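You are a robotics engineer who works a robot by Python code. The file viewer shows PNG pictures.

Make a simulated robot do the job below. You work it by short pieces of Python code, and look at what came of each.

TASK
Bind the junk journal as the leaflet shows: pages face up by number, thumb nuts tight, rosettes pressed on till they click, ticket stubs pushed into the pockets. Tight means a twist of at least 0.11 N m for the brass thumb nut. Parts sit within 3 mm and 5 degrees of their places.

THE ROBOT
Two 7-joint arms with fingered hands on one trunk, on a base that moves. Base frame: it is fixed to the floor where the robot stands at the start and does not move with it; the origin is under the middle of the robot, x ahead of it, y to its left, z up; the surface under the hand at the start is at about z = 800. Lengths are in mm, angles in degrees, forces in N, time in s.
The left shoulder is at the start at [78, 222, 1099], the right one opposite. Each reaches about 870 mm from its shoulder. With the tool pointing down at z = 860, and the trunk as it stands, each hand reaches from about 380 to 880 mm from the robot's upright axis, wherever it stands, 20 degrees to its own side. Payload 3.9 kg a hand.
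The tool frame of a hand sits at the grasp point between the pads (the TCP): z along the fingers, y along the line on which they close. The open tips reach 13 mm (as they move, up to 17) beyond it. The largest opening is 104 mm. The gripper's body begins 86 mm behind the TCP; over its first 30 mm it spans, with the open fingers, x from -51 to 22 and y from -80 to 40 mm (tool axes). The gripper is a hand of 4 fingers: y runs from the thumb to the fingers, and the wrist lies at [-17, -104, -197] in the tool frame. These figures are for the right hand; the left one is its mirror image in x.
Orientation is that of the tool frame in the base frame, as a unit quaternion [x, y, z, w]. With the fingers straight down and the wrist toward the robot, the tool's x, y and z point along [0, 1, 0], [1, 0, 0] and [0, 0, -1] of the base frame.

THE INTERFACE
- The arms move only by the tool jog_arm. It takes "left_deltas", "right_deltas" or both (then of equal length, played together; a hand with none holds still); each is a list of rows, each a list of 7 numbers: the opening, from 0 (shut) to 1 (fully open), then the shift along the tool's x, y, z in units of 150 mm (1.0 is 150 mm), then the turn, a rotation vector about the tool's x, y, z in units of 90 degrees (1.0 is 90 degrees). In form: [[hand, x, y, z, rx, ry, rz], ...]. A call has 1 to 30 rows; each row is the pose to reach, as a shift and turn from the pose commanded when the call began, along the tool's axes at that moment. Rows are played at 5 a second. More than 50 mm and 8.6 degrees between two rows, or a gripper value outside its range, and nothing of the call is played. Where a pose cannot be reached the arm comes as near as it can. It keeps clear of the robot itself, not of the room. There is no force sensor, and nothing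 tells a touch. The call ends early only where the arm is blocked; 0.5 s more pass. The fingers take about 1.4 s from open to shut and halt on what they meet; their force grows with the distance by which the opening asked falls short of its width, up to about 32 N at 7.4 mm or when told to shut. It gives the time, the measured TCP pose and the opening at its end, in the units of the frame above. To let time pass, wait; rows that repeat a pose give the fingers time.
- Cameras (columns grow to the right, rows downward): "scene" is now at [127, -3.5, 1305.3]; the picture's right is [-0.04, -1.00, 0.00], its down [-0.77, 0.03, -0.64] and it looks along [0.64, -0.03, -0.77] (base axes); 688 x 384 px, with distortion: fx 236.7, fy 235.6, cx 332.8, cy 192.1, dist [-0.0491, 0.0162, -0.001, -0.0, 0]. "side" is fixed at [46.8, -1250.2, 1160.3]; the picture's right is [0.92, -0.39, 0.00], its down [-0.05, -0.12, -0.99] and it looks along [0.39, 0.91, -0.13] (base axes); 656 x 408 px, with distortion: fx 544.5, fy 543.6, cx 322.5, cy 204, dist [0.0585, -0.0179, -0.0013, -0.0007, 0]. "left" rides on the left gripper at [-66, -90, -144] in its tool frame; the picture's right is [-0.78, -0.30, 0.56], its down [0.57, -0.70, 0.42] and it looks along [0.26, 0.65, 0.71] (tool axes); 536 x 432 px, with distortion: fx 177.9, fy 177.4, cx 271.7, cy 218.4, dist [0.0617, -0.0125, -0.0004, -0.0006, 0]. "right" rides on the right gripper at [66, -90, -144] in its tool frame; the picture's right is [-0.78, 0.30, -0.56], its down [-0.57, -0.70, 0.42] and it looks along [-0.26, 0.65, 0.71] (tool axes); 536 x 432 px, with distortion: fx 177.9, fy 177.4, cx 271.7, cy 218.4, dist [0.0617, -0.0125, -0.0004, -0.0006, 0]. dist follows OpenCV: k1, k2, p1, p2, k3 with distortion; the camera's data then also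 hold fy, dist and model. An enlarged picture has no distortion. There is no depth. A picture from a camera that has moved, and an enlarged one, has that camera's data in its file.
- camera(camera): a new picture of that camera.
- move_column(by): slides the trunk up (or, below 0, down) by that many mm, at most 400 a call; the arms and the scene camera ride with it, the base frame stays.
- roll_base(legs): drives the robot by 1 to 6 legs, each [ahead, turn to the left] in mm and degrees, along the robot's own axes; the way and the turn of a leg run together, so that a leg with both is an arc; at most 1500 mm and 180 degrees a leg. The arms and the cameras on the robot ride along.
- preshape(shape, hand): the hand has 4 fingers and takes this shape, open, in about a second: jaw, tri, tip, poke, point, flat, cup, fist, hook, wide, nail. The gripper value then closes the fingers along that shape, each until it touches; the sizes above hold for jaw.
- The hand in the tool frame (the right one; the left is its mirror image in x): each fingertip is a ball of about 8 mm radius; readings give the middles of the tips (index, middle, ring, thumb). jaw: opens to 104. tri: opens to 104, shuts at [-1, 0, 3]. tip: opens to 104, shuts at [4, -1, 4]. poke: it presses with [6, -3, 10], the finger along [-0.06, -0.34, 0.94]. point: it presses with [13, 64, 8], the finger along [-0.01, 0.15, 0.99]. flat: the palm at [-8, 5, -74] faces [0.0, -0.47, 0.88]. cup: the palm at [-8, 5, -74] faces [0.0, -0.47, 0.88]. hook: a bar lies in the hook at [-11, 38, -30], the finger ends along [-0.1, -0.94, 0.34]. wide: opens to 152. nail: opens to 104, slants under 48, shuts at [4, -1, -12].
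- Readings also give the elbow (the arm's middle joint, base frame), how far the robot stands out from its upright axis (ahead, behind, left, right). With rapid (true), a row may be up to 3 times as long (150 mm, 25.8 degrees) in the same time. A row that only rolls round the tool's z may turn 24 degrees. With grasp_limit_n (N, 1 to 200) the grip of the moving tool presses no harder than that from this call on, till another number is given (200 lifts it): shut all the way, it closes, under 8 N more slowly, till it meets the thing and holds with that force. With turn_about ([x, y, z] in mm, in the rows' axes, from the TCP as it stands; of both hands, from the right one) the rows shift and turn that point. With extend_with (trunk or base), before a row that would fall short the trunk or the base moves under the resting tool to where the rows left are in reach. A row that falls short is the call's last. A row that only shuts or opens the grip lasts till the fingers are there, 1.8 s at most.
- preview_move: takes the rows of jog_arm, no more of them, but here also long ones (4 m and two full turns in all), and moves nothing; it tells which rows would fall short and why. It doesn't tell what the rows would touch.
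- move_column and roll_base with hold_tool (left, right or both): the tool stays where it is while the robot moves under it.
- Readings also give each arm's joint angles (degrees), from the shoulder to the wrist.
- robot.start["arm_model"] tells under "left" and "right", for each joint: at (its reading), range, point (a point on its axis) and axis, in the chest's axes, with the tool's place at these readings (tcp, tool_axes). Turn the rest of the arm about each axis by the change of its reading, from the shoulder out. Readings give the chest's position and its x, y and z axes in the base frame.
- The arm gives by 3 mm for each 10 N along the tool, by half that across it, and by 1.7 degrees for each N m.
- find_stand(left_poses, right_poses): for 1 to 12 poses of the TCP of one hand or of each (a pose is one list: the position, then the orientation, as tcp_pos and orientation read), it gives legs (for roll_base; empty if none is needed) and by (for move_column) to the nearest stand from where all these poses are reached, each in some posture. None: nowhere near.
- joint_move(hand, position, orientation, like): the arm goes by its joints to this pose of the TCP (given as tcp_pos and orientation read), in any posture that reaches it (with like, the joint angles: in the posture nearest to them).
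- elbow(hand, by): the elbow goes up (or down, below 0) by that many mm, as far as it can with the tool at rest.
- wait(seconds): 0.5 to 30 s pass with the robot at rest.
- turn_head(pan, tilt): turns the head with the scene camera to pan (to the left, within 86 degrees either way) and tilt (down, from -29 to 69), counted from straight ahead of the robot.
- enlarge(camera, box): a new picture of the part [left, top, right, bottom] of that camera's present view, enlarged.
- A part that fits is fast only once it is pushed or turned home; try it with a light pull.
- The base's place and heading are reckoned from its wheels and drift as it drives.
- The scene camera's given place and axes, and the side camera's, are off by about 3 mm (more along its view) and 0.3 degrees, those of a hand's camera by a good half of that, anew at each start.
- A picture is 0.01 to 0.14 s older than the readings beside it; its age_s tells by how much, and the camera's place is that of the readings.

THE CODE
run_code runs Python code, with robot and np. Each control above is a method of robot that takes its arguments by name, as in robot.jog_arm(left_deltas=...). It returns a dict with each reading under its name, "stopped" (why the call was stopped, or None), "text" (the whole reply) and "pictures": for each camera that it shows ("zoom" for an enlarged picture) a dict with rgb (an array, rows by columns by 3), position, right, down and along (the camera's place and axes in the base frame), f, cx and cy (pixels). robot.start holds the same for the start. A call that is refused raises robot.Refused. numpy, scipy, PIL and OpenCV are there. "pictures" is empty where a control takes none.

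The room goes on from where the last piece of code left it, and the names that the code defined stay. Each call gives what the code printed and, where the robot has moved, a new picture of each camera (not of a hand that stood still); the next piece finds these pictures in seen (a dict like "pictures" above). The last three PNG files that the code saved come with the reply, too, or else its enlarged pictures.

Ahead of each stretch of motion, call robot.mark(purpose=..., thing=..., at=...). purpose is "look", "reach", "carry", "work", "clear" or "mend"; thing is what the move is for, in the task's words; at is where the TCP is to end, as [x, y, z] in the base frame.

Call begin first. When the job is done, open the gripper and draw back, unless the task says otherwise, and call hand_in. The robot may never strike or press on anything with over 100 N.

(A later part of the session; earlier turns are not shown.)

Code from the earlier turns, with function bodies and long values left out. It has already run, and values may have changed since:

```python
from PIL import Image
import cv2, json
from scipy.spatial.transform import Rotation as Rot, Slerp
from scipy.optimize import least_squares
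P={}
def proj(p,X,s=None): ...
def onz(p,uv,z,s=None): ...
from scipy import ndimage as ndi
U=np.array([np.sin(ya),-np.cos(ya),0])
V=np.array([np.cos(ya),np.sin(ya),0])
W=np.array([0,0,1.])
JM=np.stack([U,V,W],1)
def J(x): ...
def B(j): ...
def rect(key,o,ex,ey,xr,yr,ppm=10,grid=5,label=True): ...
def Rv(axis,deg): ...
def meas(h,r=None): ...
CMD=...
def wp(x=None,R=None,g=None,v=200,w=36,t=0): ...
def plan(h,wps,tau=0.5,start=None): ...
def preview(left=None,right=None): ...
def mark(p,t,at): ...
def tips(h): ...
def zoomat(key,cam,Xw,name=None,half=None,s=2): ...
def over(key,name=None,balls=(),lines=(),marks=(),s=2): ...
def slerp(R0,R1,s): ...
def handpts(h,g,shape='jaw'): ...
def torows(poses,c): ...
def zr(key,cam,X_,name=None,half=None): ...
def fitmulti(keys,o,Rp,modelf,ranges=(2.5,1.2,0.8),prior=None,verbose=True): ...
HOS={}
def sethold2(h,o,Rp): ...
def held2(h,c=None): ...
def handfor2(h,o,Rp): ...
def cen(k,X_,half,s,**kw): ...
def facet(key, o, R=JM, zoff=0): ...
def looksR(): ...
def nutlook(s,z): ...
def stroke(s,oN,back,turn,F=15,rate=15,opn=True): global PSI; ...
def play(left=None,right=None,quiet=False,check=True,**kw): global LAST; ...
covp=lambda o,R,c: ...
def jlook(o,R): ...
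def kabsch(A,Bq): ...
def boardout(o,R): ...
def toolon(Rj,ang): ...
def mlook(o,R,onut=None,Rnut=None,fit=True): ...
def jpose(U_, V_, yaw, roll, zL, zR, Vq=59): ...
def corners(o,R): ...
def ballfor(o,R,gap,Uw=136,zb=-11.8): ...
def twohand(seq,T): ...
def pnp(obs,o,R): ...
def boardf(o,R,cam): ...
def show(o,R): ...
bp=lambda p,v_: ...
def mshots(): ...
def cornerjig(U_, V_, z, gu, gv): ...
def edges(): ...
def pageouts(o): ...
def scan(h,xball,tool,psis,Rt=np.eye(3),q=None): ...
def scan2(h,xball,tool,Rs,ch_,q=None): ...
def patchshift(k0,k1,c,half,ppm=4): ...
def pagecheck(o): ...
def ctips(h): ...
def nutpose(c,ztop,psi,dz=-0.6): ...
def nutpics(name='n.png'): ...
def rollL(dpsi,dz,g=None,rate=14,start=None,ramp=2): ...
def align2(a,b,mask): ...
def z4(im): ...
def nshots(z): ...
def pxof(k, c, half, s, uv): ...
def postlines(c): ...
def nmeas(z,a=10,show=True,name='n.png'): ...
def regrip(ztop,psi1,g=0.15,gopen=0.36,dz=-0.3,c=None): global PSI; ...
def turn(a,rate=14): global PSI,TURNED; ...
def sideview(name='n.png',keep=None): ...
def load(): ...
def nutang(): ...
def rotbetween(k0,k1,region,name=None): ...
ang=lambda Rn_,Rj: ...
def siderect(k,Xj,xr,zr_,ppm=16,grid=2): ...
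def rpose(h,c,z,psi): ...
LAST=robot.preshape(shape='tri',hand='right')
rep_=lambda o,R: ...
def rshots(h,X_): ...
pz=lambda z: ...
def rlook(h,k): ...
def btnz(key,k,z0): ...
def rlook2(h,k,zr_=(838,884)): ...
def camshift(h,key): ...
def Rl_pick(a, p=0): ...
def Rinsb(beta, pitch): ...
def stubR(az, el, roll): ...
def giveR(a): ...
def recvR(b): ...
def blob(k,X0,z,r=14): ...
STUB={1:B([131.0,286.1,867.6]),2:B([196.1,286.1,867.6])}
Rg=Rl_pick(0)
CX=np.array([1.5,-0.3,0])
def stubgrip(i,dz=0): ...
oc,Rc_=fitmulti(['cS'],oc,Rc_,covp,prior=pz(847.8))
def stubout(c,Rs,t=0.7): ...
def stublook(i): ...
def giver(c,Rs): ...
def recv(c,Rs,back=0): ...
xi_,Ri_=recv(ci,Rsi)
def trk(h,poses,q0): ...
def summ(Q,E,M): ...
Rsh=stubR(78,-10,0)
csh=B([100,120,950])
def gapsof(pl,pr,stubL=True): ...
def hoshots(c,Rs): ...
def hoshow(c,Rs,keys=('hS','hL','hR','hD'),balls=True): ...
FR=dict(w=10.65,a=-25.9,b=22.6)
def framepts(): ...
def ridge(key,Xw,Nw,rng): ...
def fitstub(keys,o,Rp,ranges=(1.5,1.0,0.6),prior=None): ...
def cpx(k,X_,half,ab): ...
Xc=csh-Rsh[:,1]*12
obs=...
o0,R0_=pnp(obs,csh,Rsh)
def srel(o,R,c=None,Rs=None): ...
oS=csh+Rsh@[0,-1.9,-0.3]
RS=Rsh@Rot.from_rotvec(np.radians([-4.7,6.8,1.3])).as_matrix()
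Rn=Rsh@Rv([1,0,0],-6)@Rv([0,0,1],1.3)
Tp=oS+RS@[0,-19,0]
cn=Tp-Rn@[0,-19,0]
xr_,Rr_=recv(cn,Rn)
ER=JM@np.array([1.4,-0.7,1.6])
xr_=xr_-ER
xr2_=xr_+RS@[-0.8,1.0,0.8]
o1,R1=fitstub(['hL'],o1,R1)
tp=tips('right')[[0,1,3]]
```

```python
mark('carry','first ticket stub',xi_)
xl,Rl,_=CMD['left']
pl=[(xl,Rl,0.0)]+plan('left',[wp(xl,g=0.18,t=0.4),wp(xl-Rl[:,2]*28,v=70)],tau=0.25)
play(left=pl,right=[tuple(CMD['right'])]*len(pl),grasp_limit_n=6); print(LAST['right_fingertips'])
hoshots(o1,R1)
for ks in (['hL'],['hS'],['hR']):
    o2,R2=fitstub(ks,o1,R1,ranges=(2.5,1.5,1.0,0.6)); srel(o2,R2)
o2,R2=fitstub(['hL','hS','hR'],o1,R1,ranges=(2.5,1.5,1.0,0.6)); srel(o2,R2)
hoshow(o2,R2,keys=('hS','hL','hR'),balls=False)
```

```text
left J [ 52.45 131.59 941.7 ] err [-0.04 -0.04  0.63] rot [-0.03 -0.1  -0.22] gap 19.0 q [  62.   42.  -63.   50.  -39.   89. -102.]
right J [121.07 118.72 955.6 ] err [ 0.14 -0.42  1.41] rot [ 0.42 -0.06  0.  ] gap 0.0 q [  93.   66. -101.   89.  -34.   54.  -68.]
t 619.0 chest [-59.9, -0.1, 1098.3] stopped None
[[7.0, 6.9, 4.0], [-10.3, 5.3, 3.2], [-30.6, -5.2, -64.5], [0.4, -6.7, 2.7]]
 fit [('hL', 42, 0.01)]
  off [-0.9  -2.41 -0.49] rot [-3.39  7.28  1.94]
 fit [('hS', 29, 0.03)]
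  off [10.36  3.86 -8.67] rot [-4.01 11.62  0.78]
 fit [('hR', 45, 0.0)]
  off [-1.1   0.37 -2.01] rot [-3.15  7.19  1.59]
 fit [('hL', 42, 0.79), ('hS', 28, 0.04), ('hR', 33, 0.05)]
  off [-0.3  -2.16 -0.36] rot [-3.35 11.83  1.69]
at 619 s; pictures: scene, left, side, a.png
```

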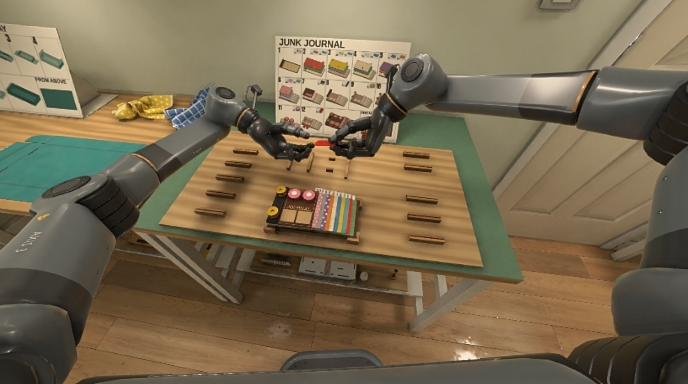

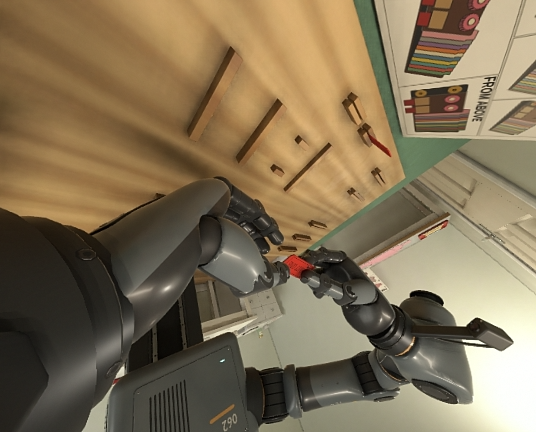

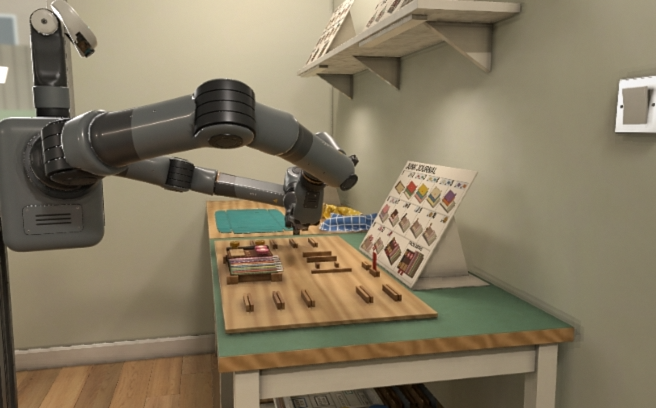

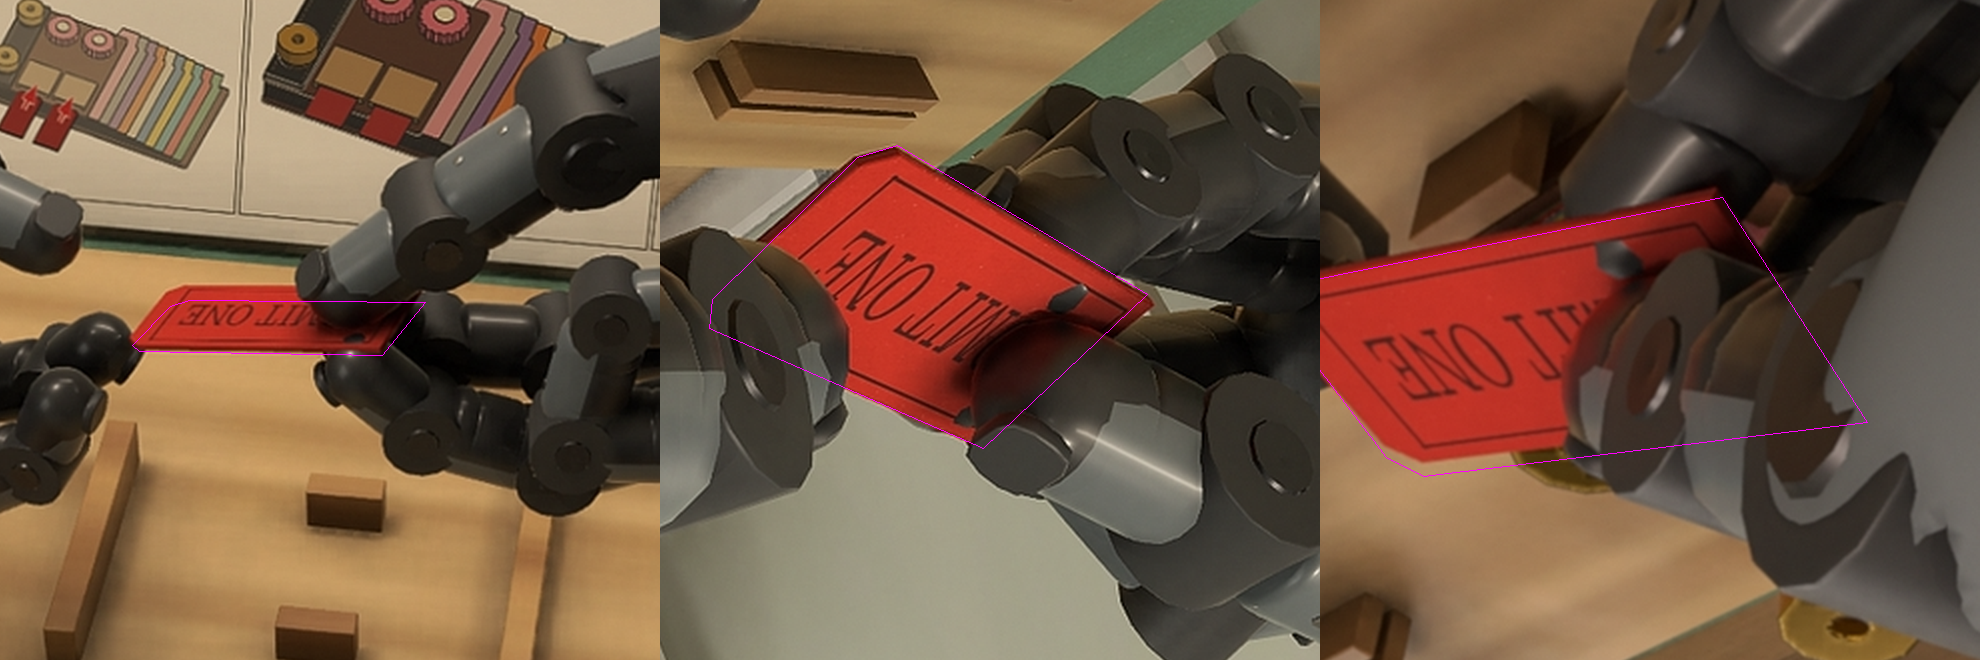

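```python
o2=csh+Rsh@[-1.0,-1.5,-0.3]; R2=Rsh@Rot.from_rotvec(np.radians([-3.3,7.2,1.8])).as_matrix()
sethold2('right',o2,R2); print(HOS['right'])
A,r_=handpts('right',0); xm,Rm=meas('right'); Pw=xm+A@Rm.T
zoomat('hS2','scene',Pw[:19]); zoomat('hD2','side',Pw[:19]); 
a=over('hS2',None,balls=list(zip(Pw[:19],r_[:19]))); b=over('hD2',None,balls=list(zip(Pw[:19],r_[:19])))
Image.fromarray(np.vstack([a[:,:1312],b])).save('a.png')
zr('eS','scene',[B([-30,-130,800]),B([-30,0,850]),B([130,0,850]),B([130,-130,800])])
Image.fromarray(np.hstack([rect('eS',B([0,0,z]),U,V,(-30,110),(-135,-35),ppm=5,grid=10) for z in (811.6,800)])).save('b.png')
```

```text
(array([ 2.9 , -1.21, 19.86]), array([[ 0.94,  0.33,  0.1 ],
       [ 0.12, -0.05, -0.99],
       [-0.32,  0.94, -0.09]]))
at 619 s; pictures: a.png, b.png
```

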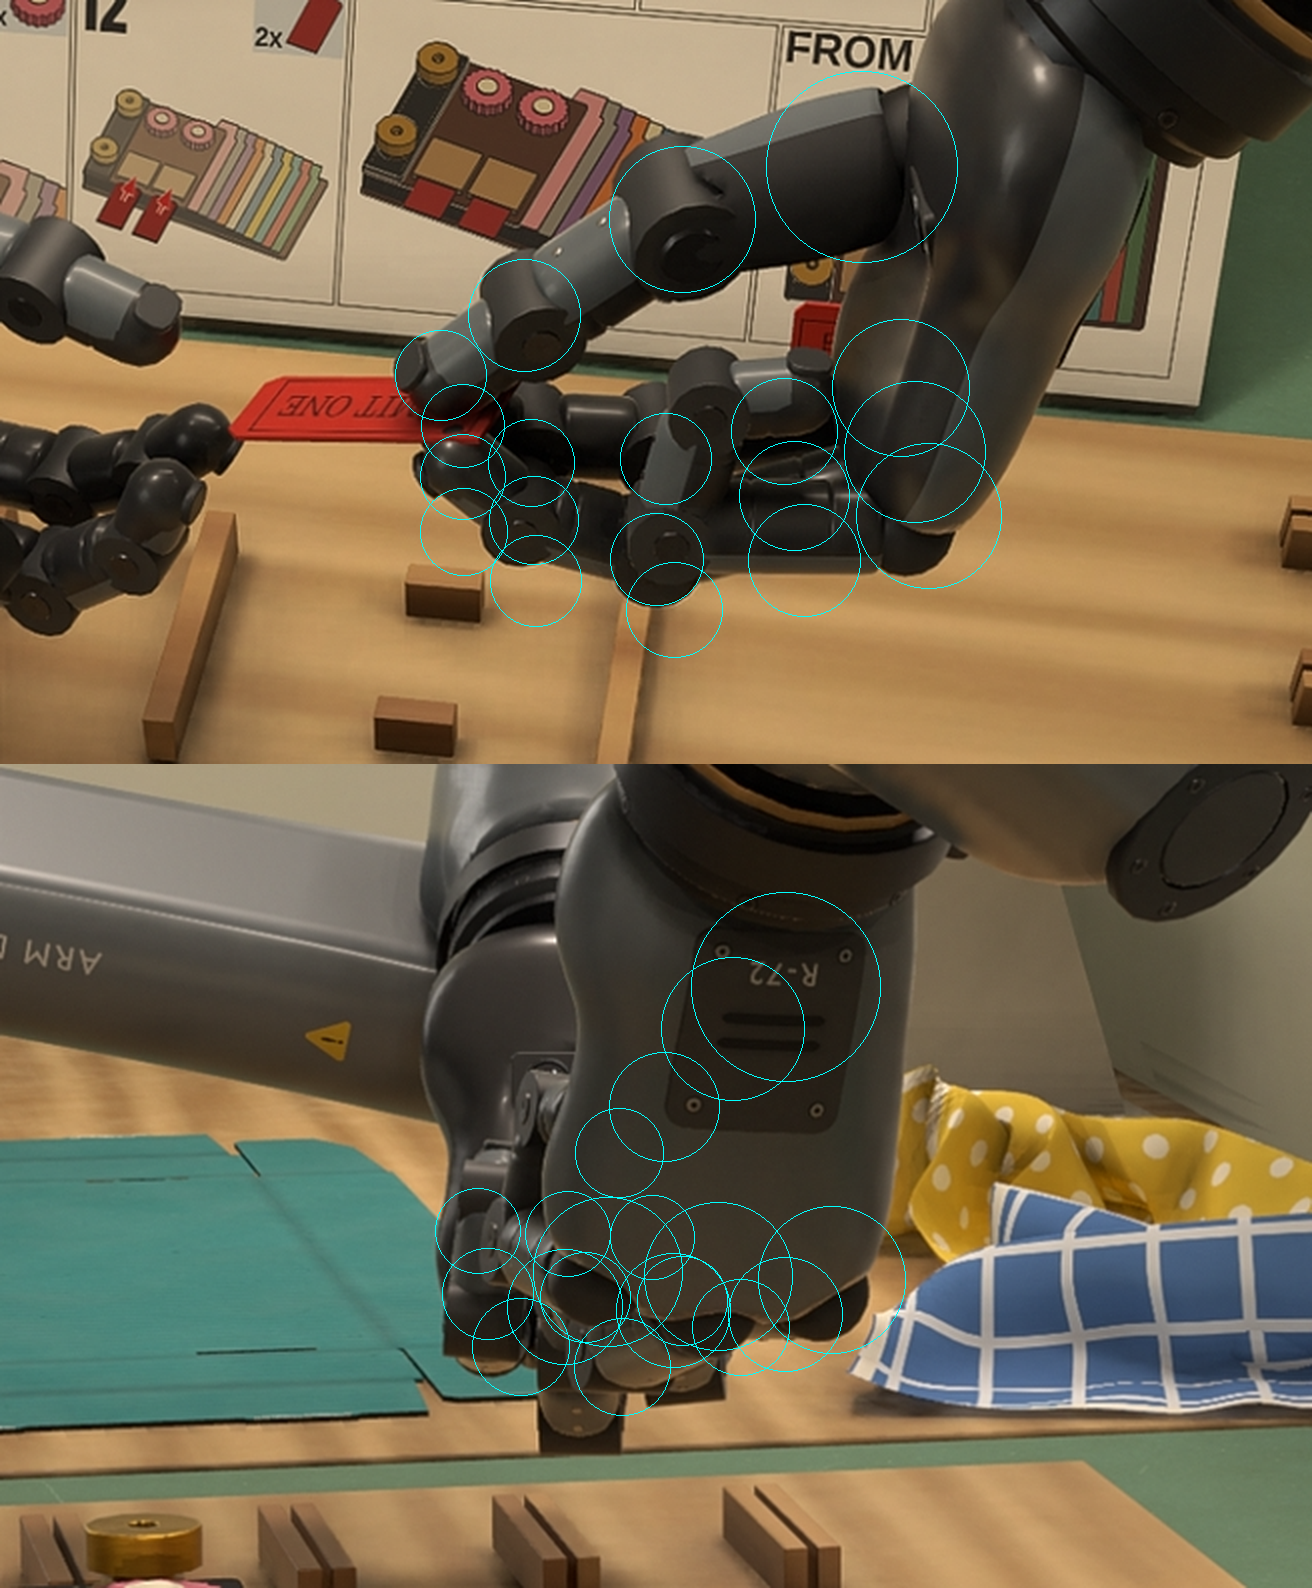

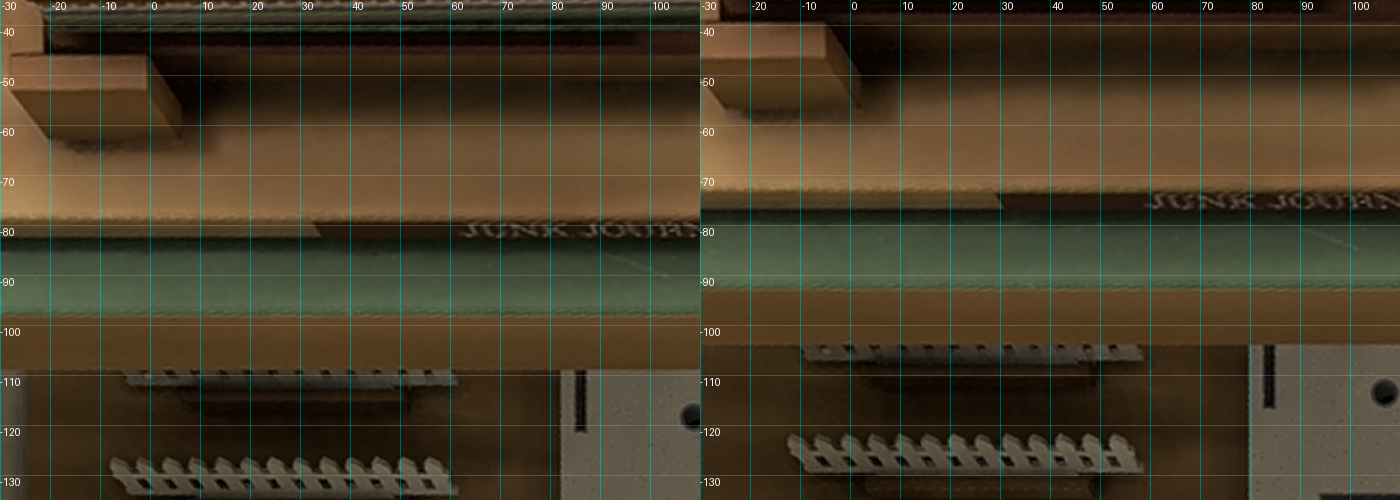

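```python
zoomat('cS','scene',[B([-14,-60,848]),B([-14,60,860]),B([95,60,848]),B([95,-60,848])])
oc,Rc_=fitmulti(['cS'],oc,Rc_,covp,prior=pz(847.8)); rep_(oc,Rc_)
PU={1:33.6,2:70.8}
def stubat(i,vlead,h,pitch,du=0,roll=0):   # underside of the leading edge h over the cover, at v = vlead
    R=Rc_@Rv([1,0,0],pitch)@Rv([0,1,0],roll); return oc+Rc_@[PU[i]+du,vlead,h]-R@[0,28,-0.7],R
def tripts(g):
    y=52*g; pts=[]
    for x_,xt,yp,zp in ((12,7,30,-35),(-11,-11,38,-30)):
        ch_=np.array([[xt,6.5+y,3.7],[(x_+xt)/2,22+y*.85,-10],[x_,yp+y*.55,zp],[x_,30+y*.25,-60],[x_,26,-85]]); rr=[8,9,9.5,10,13]
        for k in range(4):
            for s in (0,.33,.67): pts.append((ch_[k]*(1-s)+ch_[k+1]*s,rr[k]*(1-s)+rr[k+1]*s))
    pts+=[([-31,28,-35],9.5),([-30,0,-42],9),([-31,27,-60],10),([-33,24,-85],13),([0,-7-y,3],9),([3,-16-y*.9,-16],11)]
    return np.array([p for p,_ in pts],float),np.array([r for _,r in pts],float)
BX={'table':([-400,-93,770],[700,400,800]),'plate':([-300,-78.5,800],[500,300,811.6]),'blockL':([-21,-62.5,811],[6.5,-55,831]),'board':([-14,-55.5,827],[197,55,831]),'pages':([-13,-51.5,831],[190,51,845]),'cover':([-14,-54.5,844.8],[92,55,847.8])}
def hclear(x,R,g):
    A,r=tripts(g); j=J(x+A@R.T); return {k:round(float((np.linalg.norm(np.maximum(np.maximum(np.array(a)-j,j-np.array(b)),0),axis=1)-r).min()),1) for k,(a,b) in BX.items()}
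for pitch in (0,-3,-6):
    o,R=stubat(1,-21,0,pitch); x,Rh_=handfor2('right',o,R); x=x-W*(46*np.sin(np.radians(-pitch))-0.3)
    print(pitch,J(x),hclear(x,Rh_,0),hclear(x,Rh_,0.1))
xpre,Rpre=handfor2('right',*stubat(1,-60,5,-6))
xv,Rv_=handfor2('right',B([105,75,925]),stubR(15,-28,0))
xl,Rl,_=CMD['left']
pr=plan('right',[wp(xv,Rv_,v=150,w=40),wp(xpre+W*22-V*4,Rpre,v=130,w=40),wp(xpre,v=45)],tau=0.8)
pl=plan('left',[wp(xl+V*70+W*10,slerp(Rl,Rg,0.25),0.2,v=150,w=40),wp(stubgrip(2,48)-V*12,Rg,0.2,v=150,w=40),wp(stubgrip(2,24),v=70)],tau=0.6)
gapsof(pl,pr,False); print(summ(*trk('right',pr,LAST['right_joint angles'])),summ(*trk('left',pl,LAST['left_joint angles']))); preview(pl,pr)
print([int(J(held2('right',p)[0]+held2('right',p)[1]@[0,28,0])[2]) for p in pr]); print([min(hclear(*p).values()) for p in pr])
```

```text
fit [('cS', 100, 0.11)]
[  1.25  -0.1  847.8 ] [-0.02 -0.01  0.35]
0 [ 39.1  -68.61 849.05] {'table': 6.4, 'plate': 6.0, 'blockL': 17.0, 'board': 5.6, 'pages': 3.6, 'cover': 0.8} {'table': 4.4, 'plate': 2.9, 'blockL': 16.1, 'board': 2.4, 'pages': 3.8, 'cover': 3.3}
-3 [ 39.09 -68.49 849.14] {'table': 9.0, 'plate': 7.8, 'blockL': 17.2, 'board': 6.0, 'pages': 3.8, 'cover': 1.0} {'table': 7.0, 'plate': 4.2, 'blockL': 16.3, 'board': 2.7, 'pages': 4.3, 'cover': 3.7}
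-6 [ 39.09 -68.25 849.23] {'table': 11.5, 'plate': 9.3, 'blockL': 17.3, 'board': 6.1, 'pages': 3.9, 'cover': 1.2} {'table': 9.2, 'plate': 5.2, 'blockL': 16.5, 'board': 2.9, 'pages': 4.7, 'cover': 4.1}
119(55)/46 118(55)/48 119(55)/55 123(55)/67 129(55)/81 122(55)/92 117(55)/100 117(55)/107 130(55)/117 123(12)/132 106(11)/152 93(11)/178 81(01)/202 70(01)/210 61(01)/223 53(01)/239 47(01)/260 43(01)/280 40(01)/296 37(01)/305 37(01)/306 38(01)/306 39(01)/306
err 0.0 marg 21 minq6 42 maxstep 15 end [116, 9, -98, 115, -117, 79, 127] err 125.1 marg 0 minq6 49 maxstep 54 end [98, 6, -99, 25, -83, 50, -147]
23 rows: left hand would fall short: row 6, 7, 8, 19, 20, 21, 22, 23 (row 6: joint 3 at its end (1 is at the shoulder); short by 7.0 mm and 4.0 degrees; the last pose is in reach with the trunk moved by -100.0 mm; with extend_with the robot looks for a place from which the rows are in reach)
left fingertips at the last pose, as now bent (base frame): [[676.0, -142.0, 882.0], [680.0, -123.0, 882.0], [660.0, -100.0, 940.0], [644.0, -128.0, 883.0]]
right fingertips at the last pose, as now bent (base frame): [[309.0, 90.0, 851.0], [305.0, 108.0, 852.0], [239.0, 118.0, 872.0], [309.0, 98.0, 864.0]]
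[943, 941, 939, 936, 932, 928, 924, 920, 916, 913, 909, 904, 899, 895, 890, 885, 881, 875, 868, 862, 857, 854, 853]
[90.9, 88.2, 83.8, 78.4, 73.2, 69.7, 67.8, 66.8, 65.5, 62.3, 57.1, 50.0, 39.3, 29.6, 28.0, 26.3, 32.8, 37.9, 41.8, 42.9, 40.8, 38.0, 37.1]
at 619 s; pictures: scene, side, 1902_zoom.png
```

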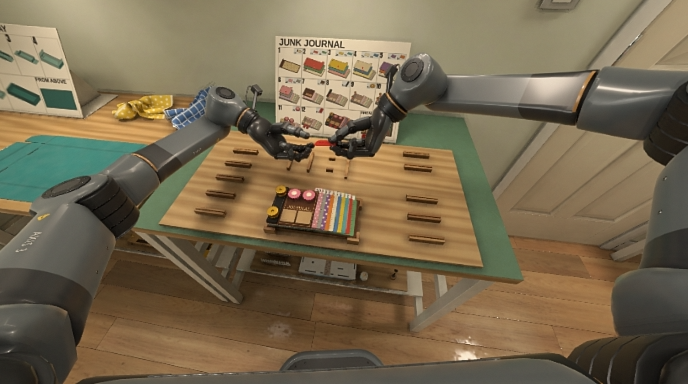

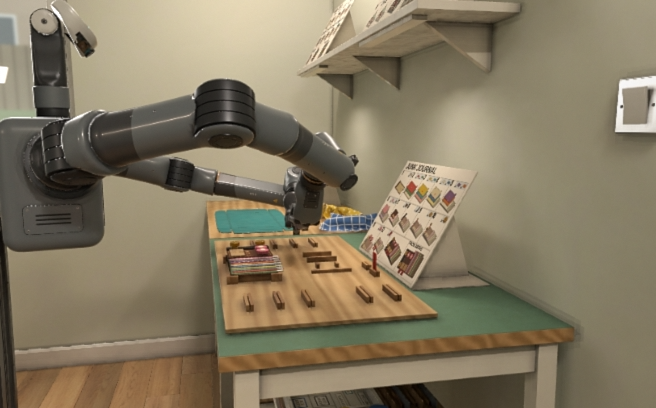

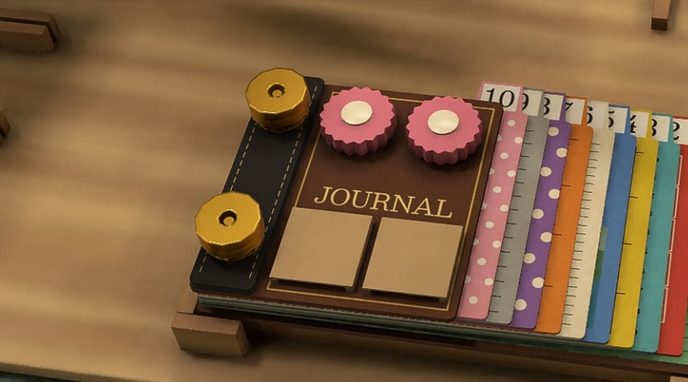

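```python
def stubgrip(i,dz=0,a=0):
    R=Rl_pick(a); return STUB[i]+W*(-9.9+dz)-R@(CX+[0,0,3.6])
for a in (0,8,15):
    Ra=Rl_pick(a)
    pl=plan('left',[wp(xl+V*45+U*5,slerp(Rl,Ra,0.5),0.2,v=150,w=40),wp(stubgrip(2,40,a)-V*30-U*15,Ra,0.2,v=150,w=40),wp(stubgrip(2,24,a),v=70)],tau=0.6)
    print(a,summ(*trk('left',pl,LAST['left_joint angles']))); gapsof(pl,pr,False)
    t=robot.preview_move(left_deltas=torows((pl+[pl[-1]]*8)[:max(len(pr),len(pl))]+[(stubgrip(2,0,a),Ra,.2)],CMD['left']),right_deltas=torows((pr+[pr[-1]]*8)[:max(len(pr),len(pl))+1],CMD['right']))['text']; print(t.split('\n')[0])
```

```text
0 err 0.0 marg 23 minq6 52 maxstep 6 end [96, 7, -88, 25, -94, 53, -147]
119(55)/46 117(55)/46 114(55)/46 110(55)/48 108(55)/52 108(55)/57 108(55)/64 109(55)/72 109(55)/80 112(55)/92 123(55)/111 144(55)/139 132(11)/174 114(01)/181 91(01)/192 71(01)/211 56(01)/239 47(01)/268 41(01)/291 36(01)/304 36(01)/306 37(01)/306 37(01)/306
left hand would fall short: row 20, 21, 22, 23, 24 (row 20: the arm would meet the other arm; short by 5.0 mm and 0.0 degrees; the last pose is in reach with the trunk moved by -50.0 mm; with extend_with the robot looks for a place from which the rows are in reach)
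8 err 0.0 marg 25 minq6 48 maxstep 5 end [93, 12, -84, 32, -92, 49, -146]
119(55)/46 117(55)/46 114(55)/46 111(55)/48 109(55)/52 109(55)/57 109(55)/64 110(55)/72 110(55)/80 113(55)/92 123(55)/112 143(55)/140 143(12)/174 126(01)/184 101(01)/193 79(01)/211 63(01)/239 53(01)/264 48(01)/282 47(01)/292 48(01)/296 49(01)/297 49(01)/297
every row is in reach
15 err 0.0 marg 25 minq6 45 maxstep 5 end [89, 16, -81, 35, -90, 45, -147]
119(55)/46 117(55)/46 114(55)/46 111(55)/48 109(55)/52 109(55)/58 109(55)/65 109(55)/73 108(55)/81 111(55)/95 123(55)/117 145(55)/146 138(15)/170 130(01)/174 103(01)/185 80(01)/210 61(01)/236 51(01)/258 48(01)/274 50(01)/282 53(01)/284 54(01)/286 55(01)/286
every row is in reach
at 619 s; pictures: scene, side
```

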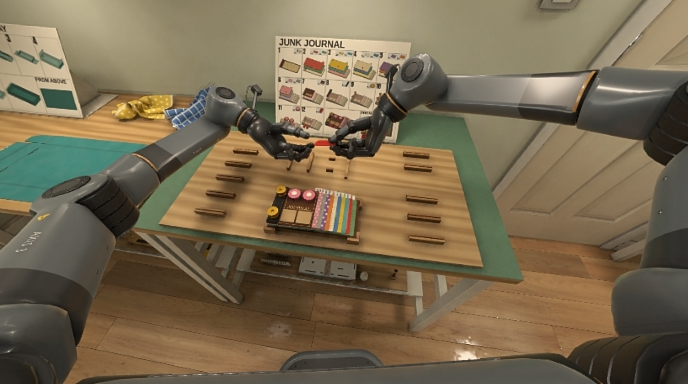

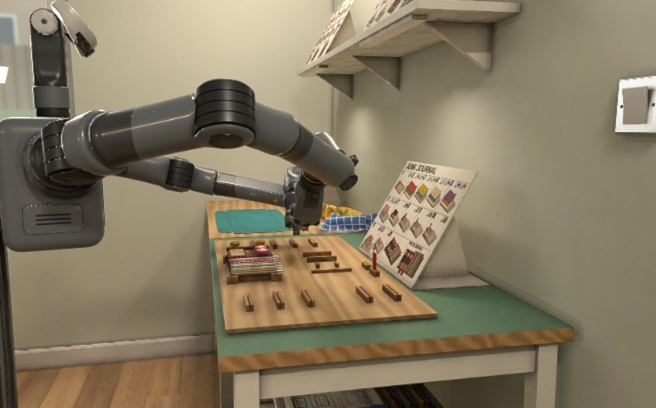

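```python
Ra=Rl_pick(10)
pl=plan('left',[wp(xl+V*45+U*5,slerp(Rl,Ra,0.5),0.2,v=150,w=36),wp(B([100,235,925]),Ra,0.2,v=100,w=36)],tau=0.6)
gapsof(pl,pr,False)
mark('carry','first ticket stub',xpre)
play(left=pl,right=pr); print(LAST['right_fingertips'])
def inshots(i):
    o,R=held2('right'); pts=np.vstack([stubout(o,R)[0],oc+Rc_@[PU[i]-20,-12,3],oc+Rc_@[PU[i]+20,-12,3]])
    zoomat('iS','scene',pts); zoomat('iR','right',pts); zoomat('iD','side',pts)
def pocketout(o,R,i):
    u=PU[i]; return [o+np.array([[u-16.7,-48.5,3.6],[u+16.7,-48.5,3.6],[u+16.7,-14,3.6],[u-16.7,-14,3.6],[u-16.7,-48.5,3.6]])@R.T]
def inshow(i,o=None,R=None,ov=True):
    if o is None: o,R=held2('right')
    ls=(stubout(o,R)+pocketout(oc,Rc_,i)) if ov else []
    c=oc+Rc_@[PU[i],-55,2]
    a=over('iR',None,lines=ls); b=cen('iS',c,a.shape[0]//4,2,lines=ls); d=siderect('iD',J(c),(-50,36),(826,870),ppm=10,grid=2)
    col=np.zeros((a.shape[0],860,3),np.uint8); col[:b.shape[0],:b.shape[1]]=b; n=min(d.shape[0],a.shape[0]-b.shape[0]); col[b.shape[0]:b.shape[0]+n,:d.shape[1]]=d[:n,:860]
    Image.fromarray(np.hstack([a,col])).save('a.png')
inshots(1); inshow(1)
```

```text
119(55)/46 117(55)/46 115(55)/46 112(55)/48 111(55)/52 110(55)/57 110(55)/63 111(55)/70 113(55)/78 118(55)/90 127(55)/105 142(55)/126 163(55)/152 158(01)/181 134(01)/210 112(01)/236 95(01)/246 85(01)/251 82(01)/258 83(01)/263 86(01)/267 89(01)/269 89(01)/269
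left J [ 99.55 234.23 925.6 ] err [-0.45 -0.77  0.6 ] rot [-0.03 -0.1   0.13] gap 20.7 q [  90.   40.  -80.   66.  -97.   52. -139.]
right J [  39.55 -108.18  858.5 ] err [ 0.21 -0.93 -0.25] rot [ 0.47 -0.18  0.27] gap 0.0 q [ 102.   12.  -92.  117. -127.   91.  120.]
t 625.0 chest [-59.3, 0.7, 1096.1] stopped None
[[7.0, 6.9, 4.0], [-11.4, 4.9, 3.8], [-29.7, -3.7, -63.5], [0.4, -6.7, 2.7]]
at 625 s; pictures: scene, right, left, side, a.png
```

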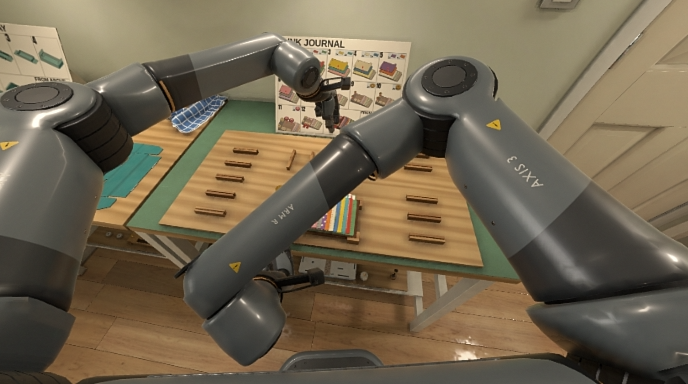

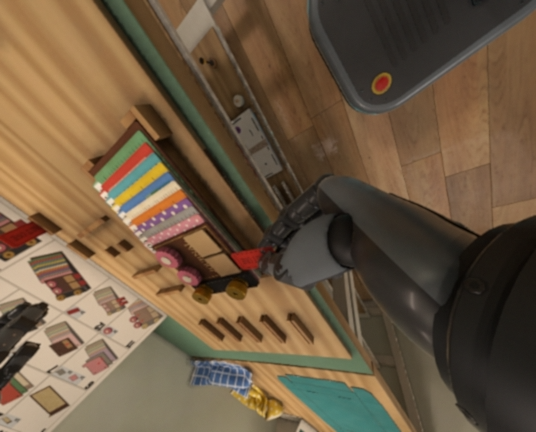

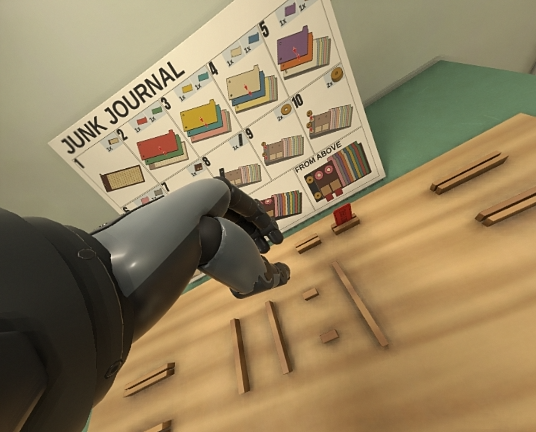

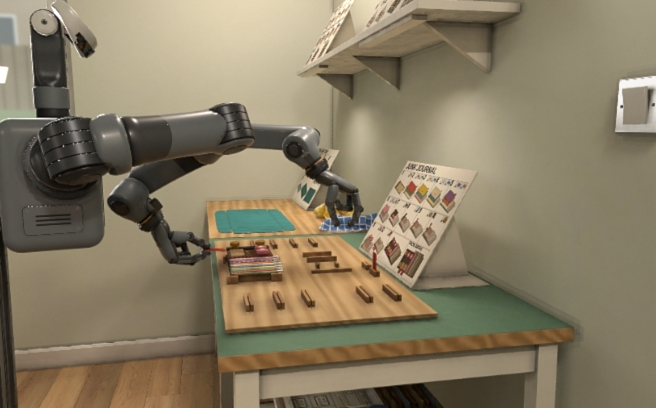

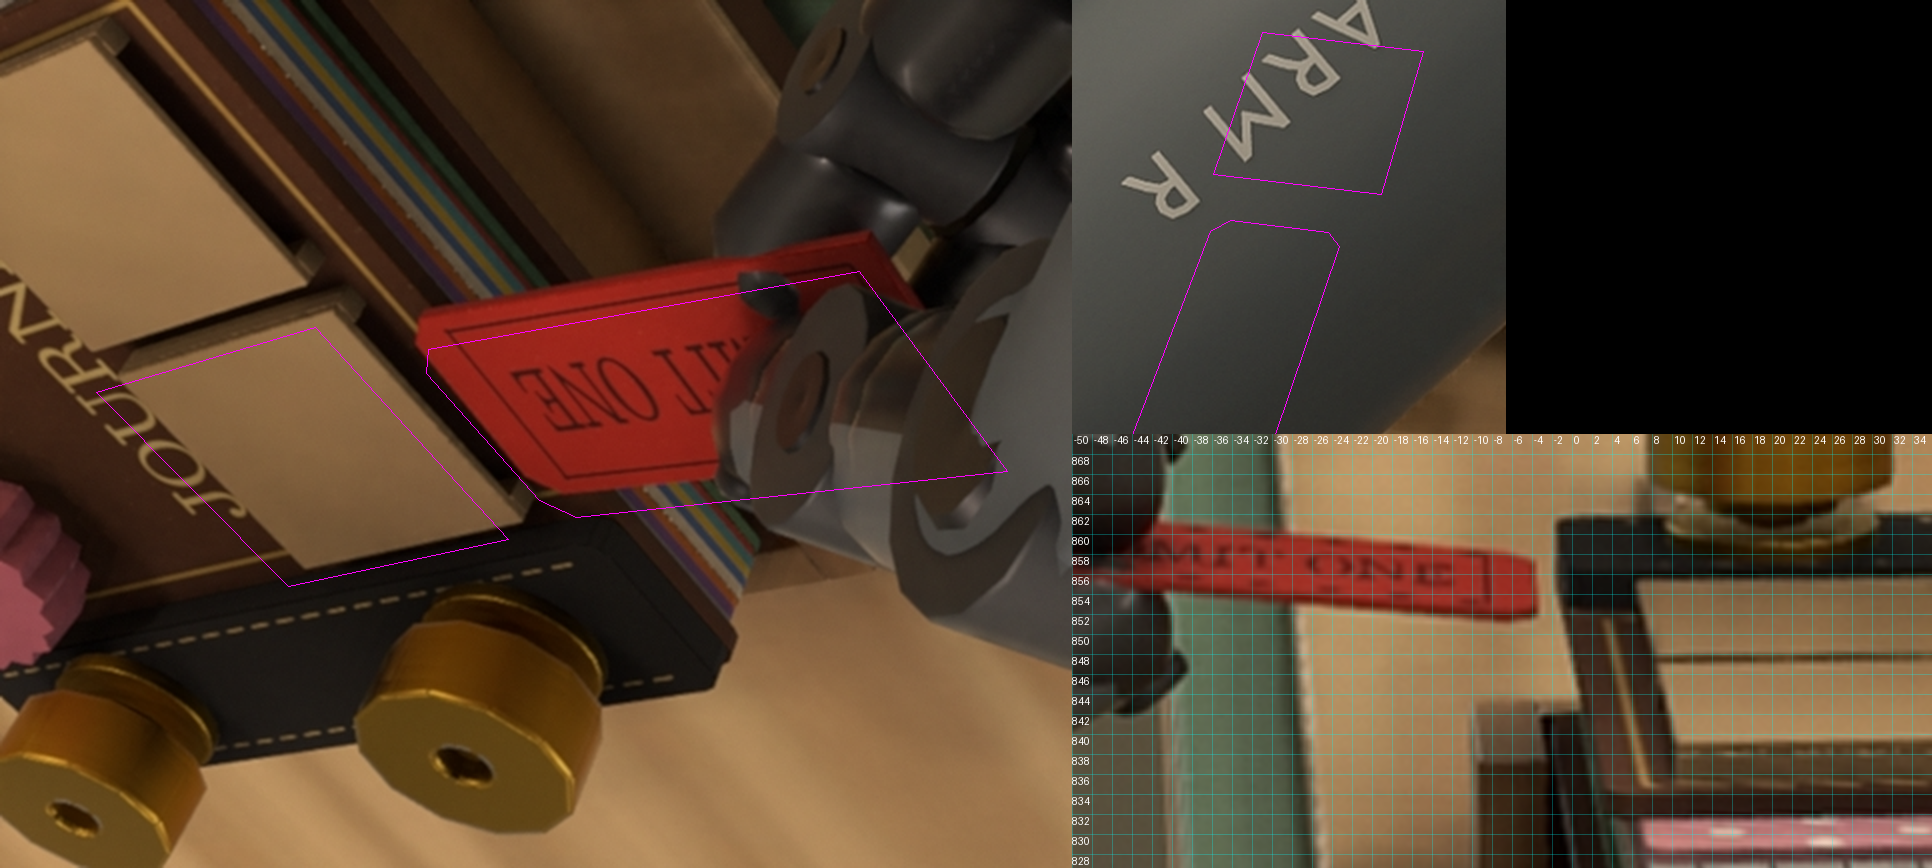

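```python
def pockf(o,R,cam):
    ps=[];ns=[]
    for u in (33.7,70.8):
        for t in np.linspace(-14,14,9): ps+=[[u+t,-48.5,3.6],[u+t,-14,3.6]]; ns+=[[0,-1,0],[0,1,0]]
        for t in np.linspace(-46,-16,9): ps+=[[u-16.7,t,3.6],[u+16.7,t,3.6]]; ns+=[[-1,0,0],[1,0,0]]
    return np.array(ps,float),np.array(ns,float),np.ones(len(ps))
def regR(key,c0=None):
    o=oc.copy() if c0 is None else c0
    pr=lambda o_,R_: np.r_[Rot.from_matrix(Rc_.T@R_).as_rotvec()[:2]*300,(o_-oc)@((oc+Rc_@[52,-30,0]-P[key]['position'])/200)*1.0]
    o,R=fitmulti([key],o,Rc_,pockf,ranges=(1.5,0.8,0.5),prior=pr); return o,R
d_=onz(P['iR'],(305,568),851.4,2)-(oc+Rc_@[17,-14,3.6]); print(JM.T@d_)
oR,RR_=regR('iR',oc+d_); print('cover seen at',JM.T@(oR-oc),np.degrees(Rot.from_matrix(Rc_.T@RR_).as_rotvec()))
oh,Rh_=held2('right')
obs=[('iR',(12.65,-28,.7),(868,240)),('iR',(12.65,25,.7),(420,317)),('iR',(9.65,28,.7),(417,342)),('iR',(-12.65,25,.7),(558,492)),('iR',(10.65,22.6,.7),(447,330)),('iR',(-10.65,22.6,.7),(561,479))]
def pnp1(obs,o,R,w=0.3):
    def rs(x):
        Rr=Rot.from_rotvec(x[3:]/100).as_matrix()@R
        return np.concatenate([proj(P[k],o+x[:3]+Rr@np.array(m,float),2)-np.array(uv) for k,m,uv in obs]+[x*w])
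    s=least_squares(rs,np.zeros(6)); return o+s.x[:3],Rot.from_rotvec(s.x[3:]/100).as_matrix()@R
o3,R3=pnp1(obs,oh,Rh_); o3,R3=fitstub(['iR'],o3,R3)
def relpock(o,R,oc_,Rc2,i):
    l=Rc2.T@(o+R@[0,28,-0.7]-oc_)-[PU[i],0,0]; print('  lead',l,'rot',np.degrees(Rot.from_matrix(Rc2.T@R).as_rotvec())); return l
relpock(o3,R3,oR,RR_,1); print('depth dir',JM.T@(o3-P['iR']['position'])/np.linalg.norm(o3-P['iR']['position']))
xm,Rm=meas('right'); print('in hand',Rm.T@(o3-xm))
sh=oc-oR
a=over('iR',None,lines=stubout(o3,R3)+pocketout(oR,RR_,1)+pocketout(oR,RR_,2))
o4=oc+Rc_@RR_.T@(o3-oR); R4=Rc_@RR_.T@R3
b=cen('iD',oc+Rc_@[34,-60,4],434,6,lines=stubout(o4,R4)+pocketout(oc,Rc_,1)+pocketout(oc,Rc_,2))
Image.fromarray(np.hstack([a[:868],b])).save('a.png')
```

```text
[ 2.13 -4.81 -0.  ]
 fit [('iR', 59, 0.04)]
cover seen at [ 0.   -1.38 -2.  ] [-0.01 -0.    0.16]
 fit [('iR', 45, 0.0)]
  lead [  2.3  -57.79   5.31] rot [-5.16  0.64 -1.92]
depth dir [-0.51  0.6  -0.61]
in hand [ 4.8   0.65 21.41]
at 625 s; pictures: a.png
```

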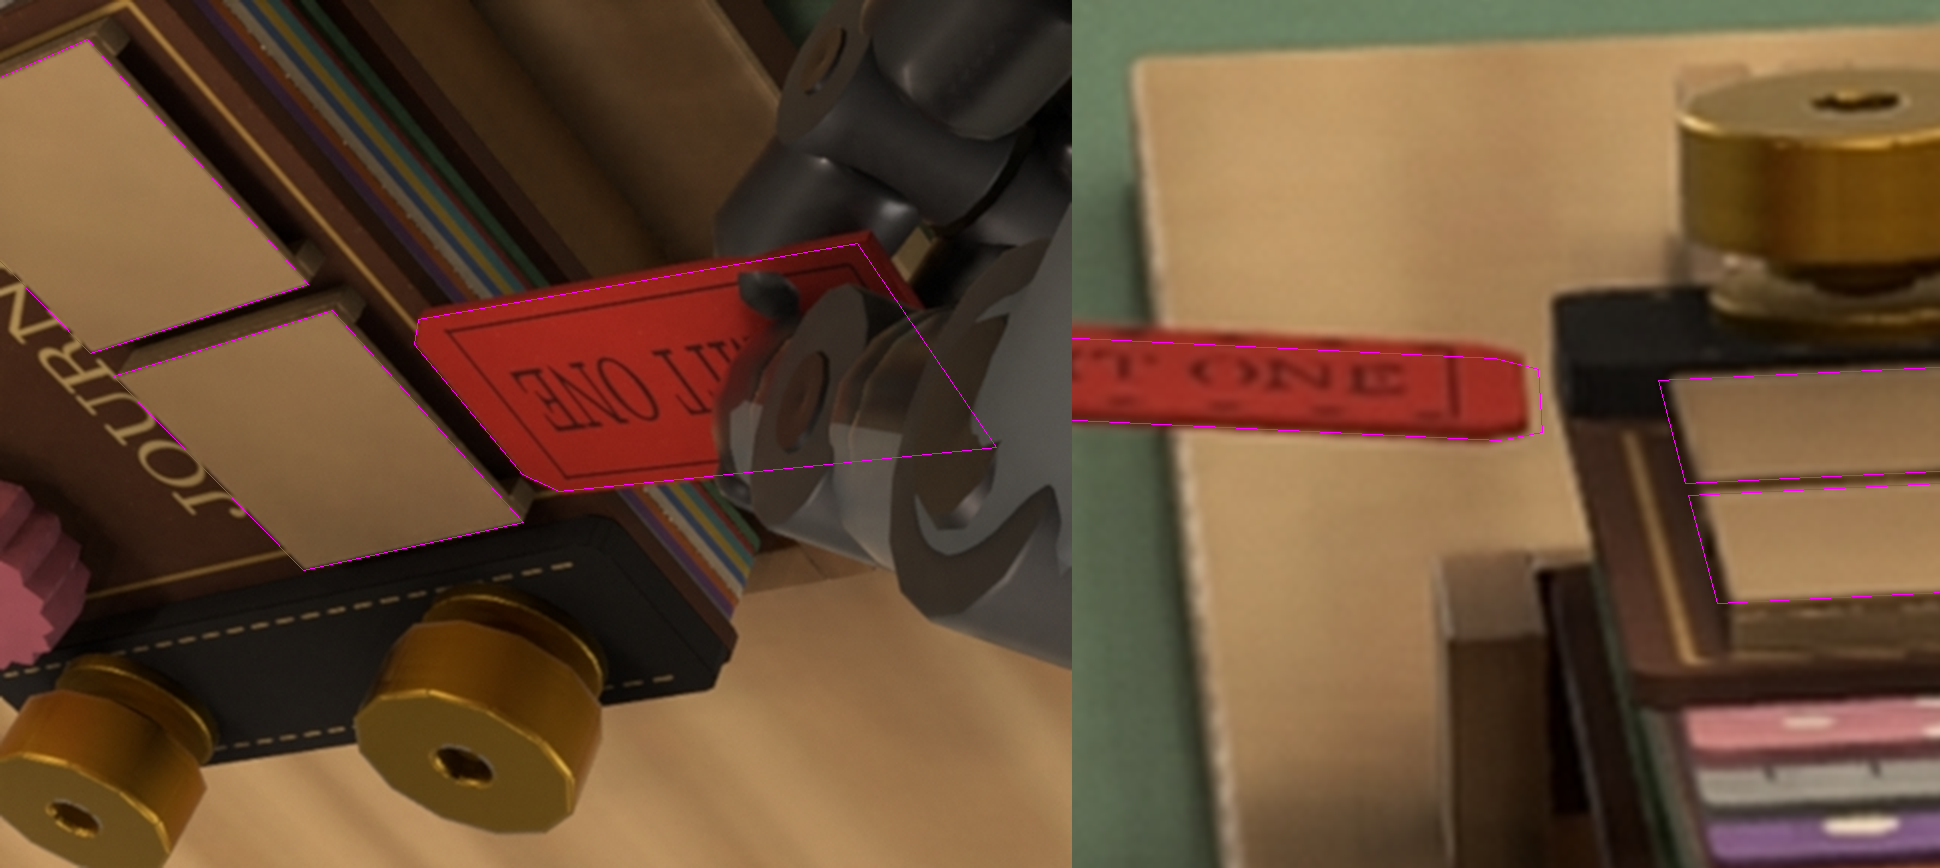

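```python
def setrel(i,lead,rot):
    R=Rc_@Rot.from_rotvec(np.radians(rot)).as_matrix(); o=oc+Rc_@(np.array(lead)+[PU[i],0,0])-R@[0,28,-0.7]; sethold2('right',o,R)
setrel(1,[3.2,-59.1,6.1],[-5.2,0.6,-1.9])
xa,Ra_=handfor2('right',*stubat(1,-52.8,1.2,-4.5))
mark('work','first ticket stub',xa+V*31)
play(right=plan('right',[wp(xa,Ra_,v=15)],tau=0.25))
def inmeas(i):
    global oR,RR_,o3,R3
    inshots(i); oR,RR_=regR('iR',oR); oh,Rh_=held2('right')
    o3,R3=fitstub(['iR'],oh+(oR-oc)+(Rc_@np.array([-0.9,1.2,-0.9])),Rh_,ranges=(2.0,1.0,0.6)); l=relpock(o3,R3,oR,RR_,i)
    a=over('iR',None,lines=stubout(o3,R3)+pocketout(oR,RR_,1)+pocketout(oR,RR_,2))
    b=cen('iD',oc+Rc_@[PU[i],-62,2],434,6)
    Image.fromarray(np.hstack([a[:868],b])).save('a.png'); print(LAST['right_fingertips'])
inmeas(1)
```

```text
right J [  39.51 -101.57  852.8 ] err [ 1.83 -0.6  -0.47] rot [ 0.36 -0.12 -0.01] gap 0.0 q [ 102.   13.  -93.  117. -128.   90.  118.]
t 626.3 chest [-59.3, 0.7, 1096.1] stopped None
 fit [('iR', 47, 0.03)]
 fit [('iR', 0, None)]
  lead [  90.64 -176.95  112.23] rot [ 16.01 -29.44 -26.23]
[[7.0, 6.9, 4.0], [-11.4, 4.9, 3.8], [-29.7, -3.7, -63.5], [0.4, -6.7, 2.7]]
at 626 s; pictures: scene, right, side, a.png
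```

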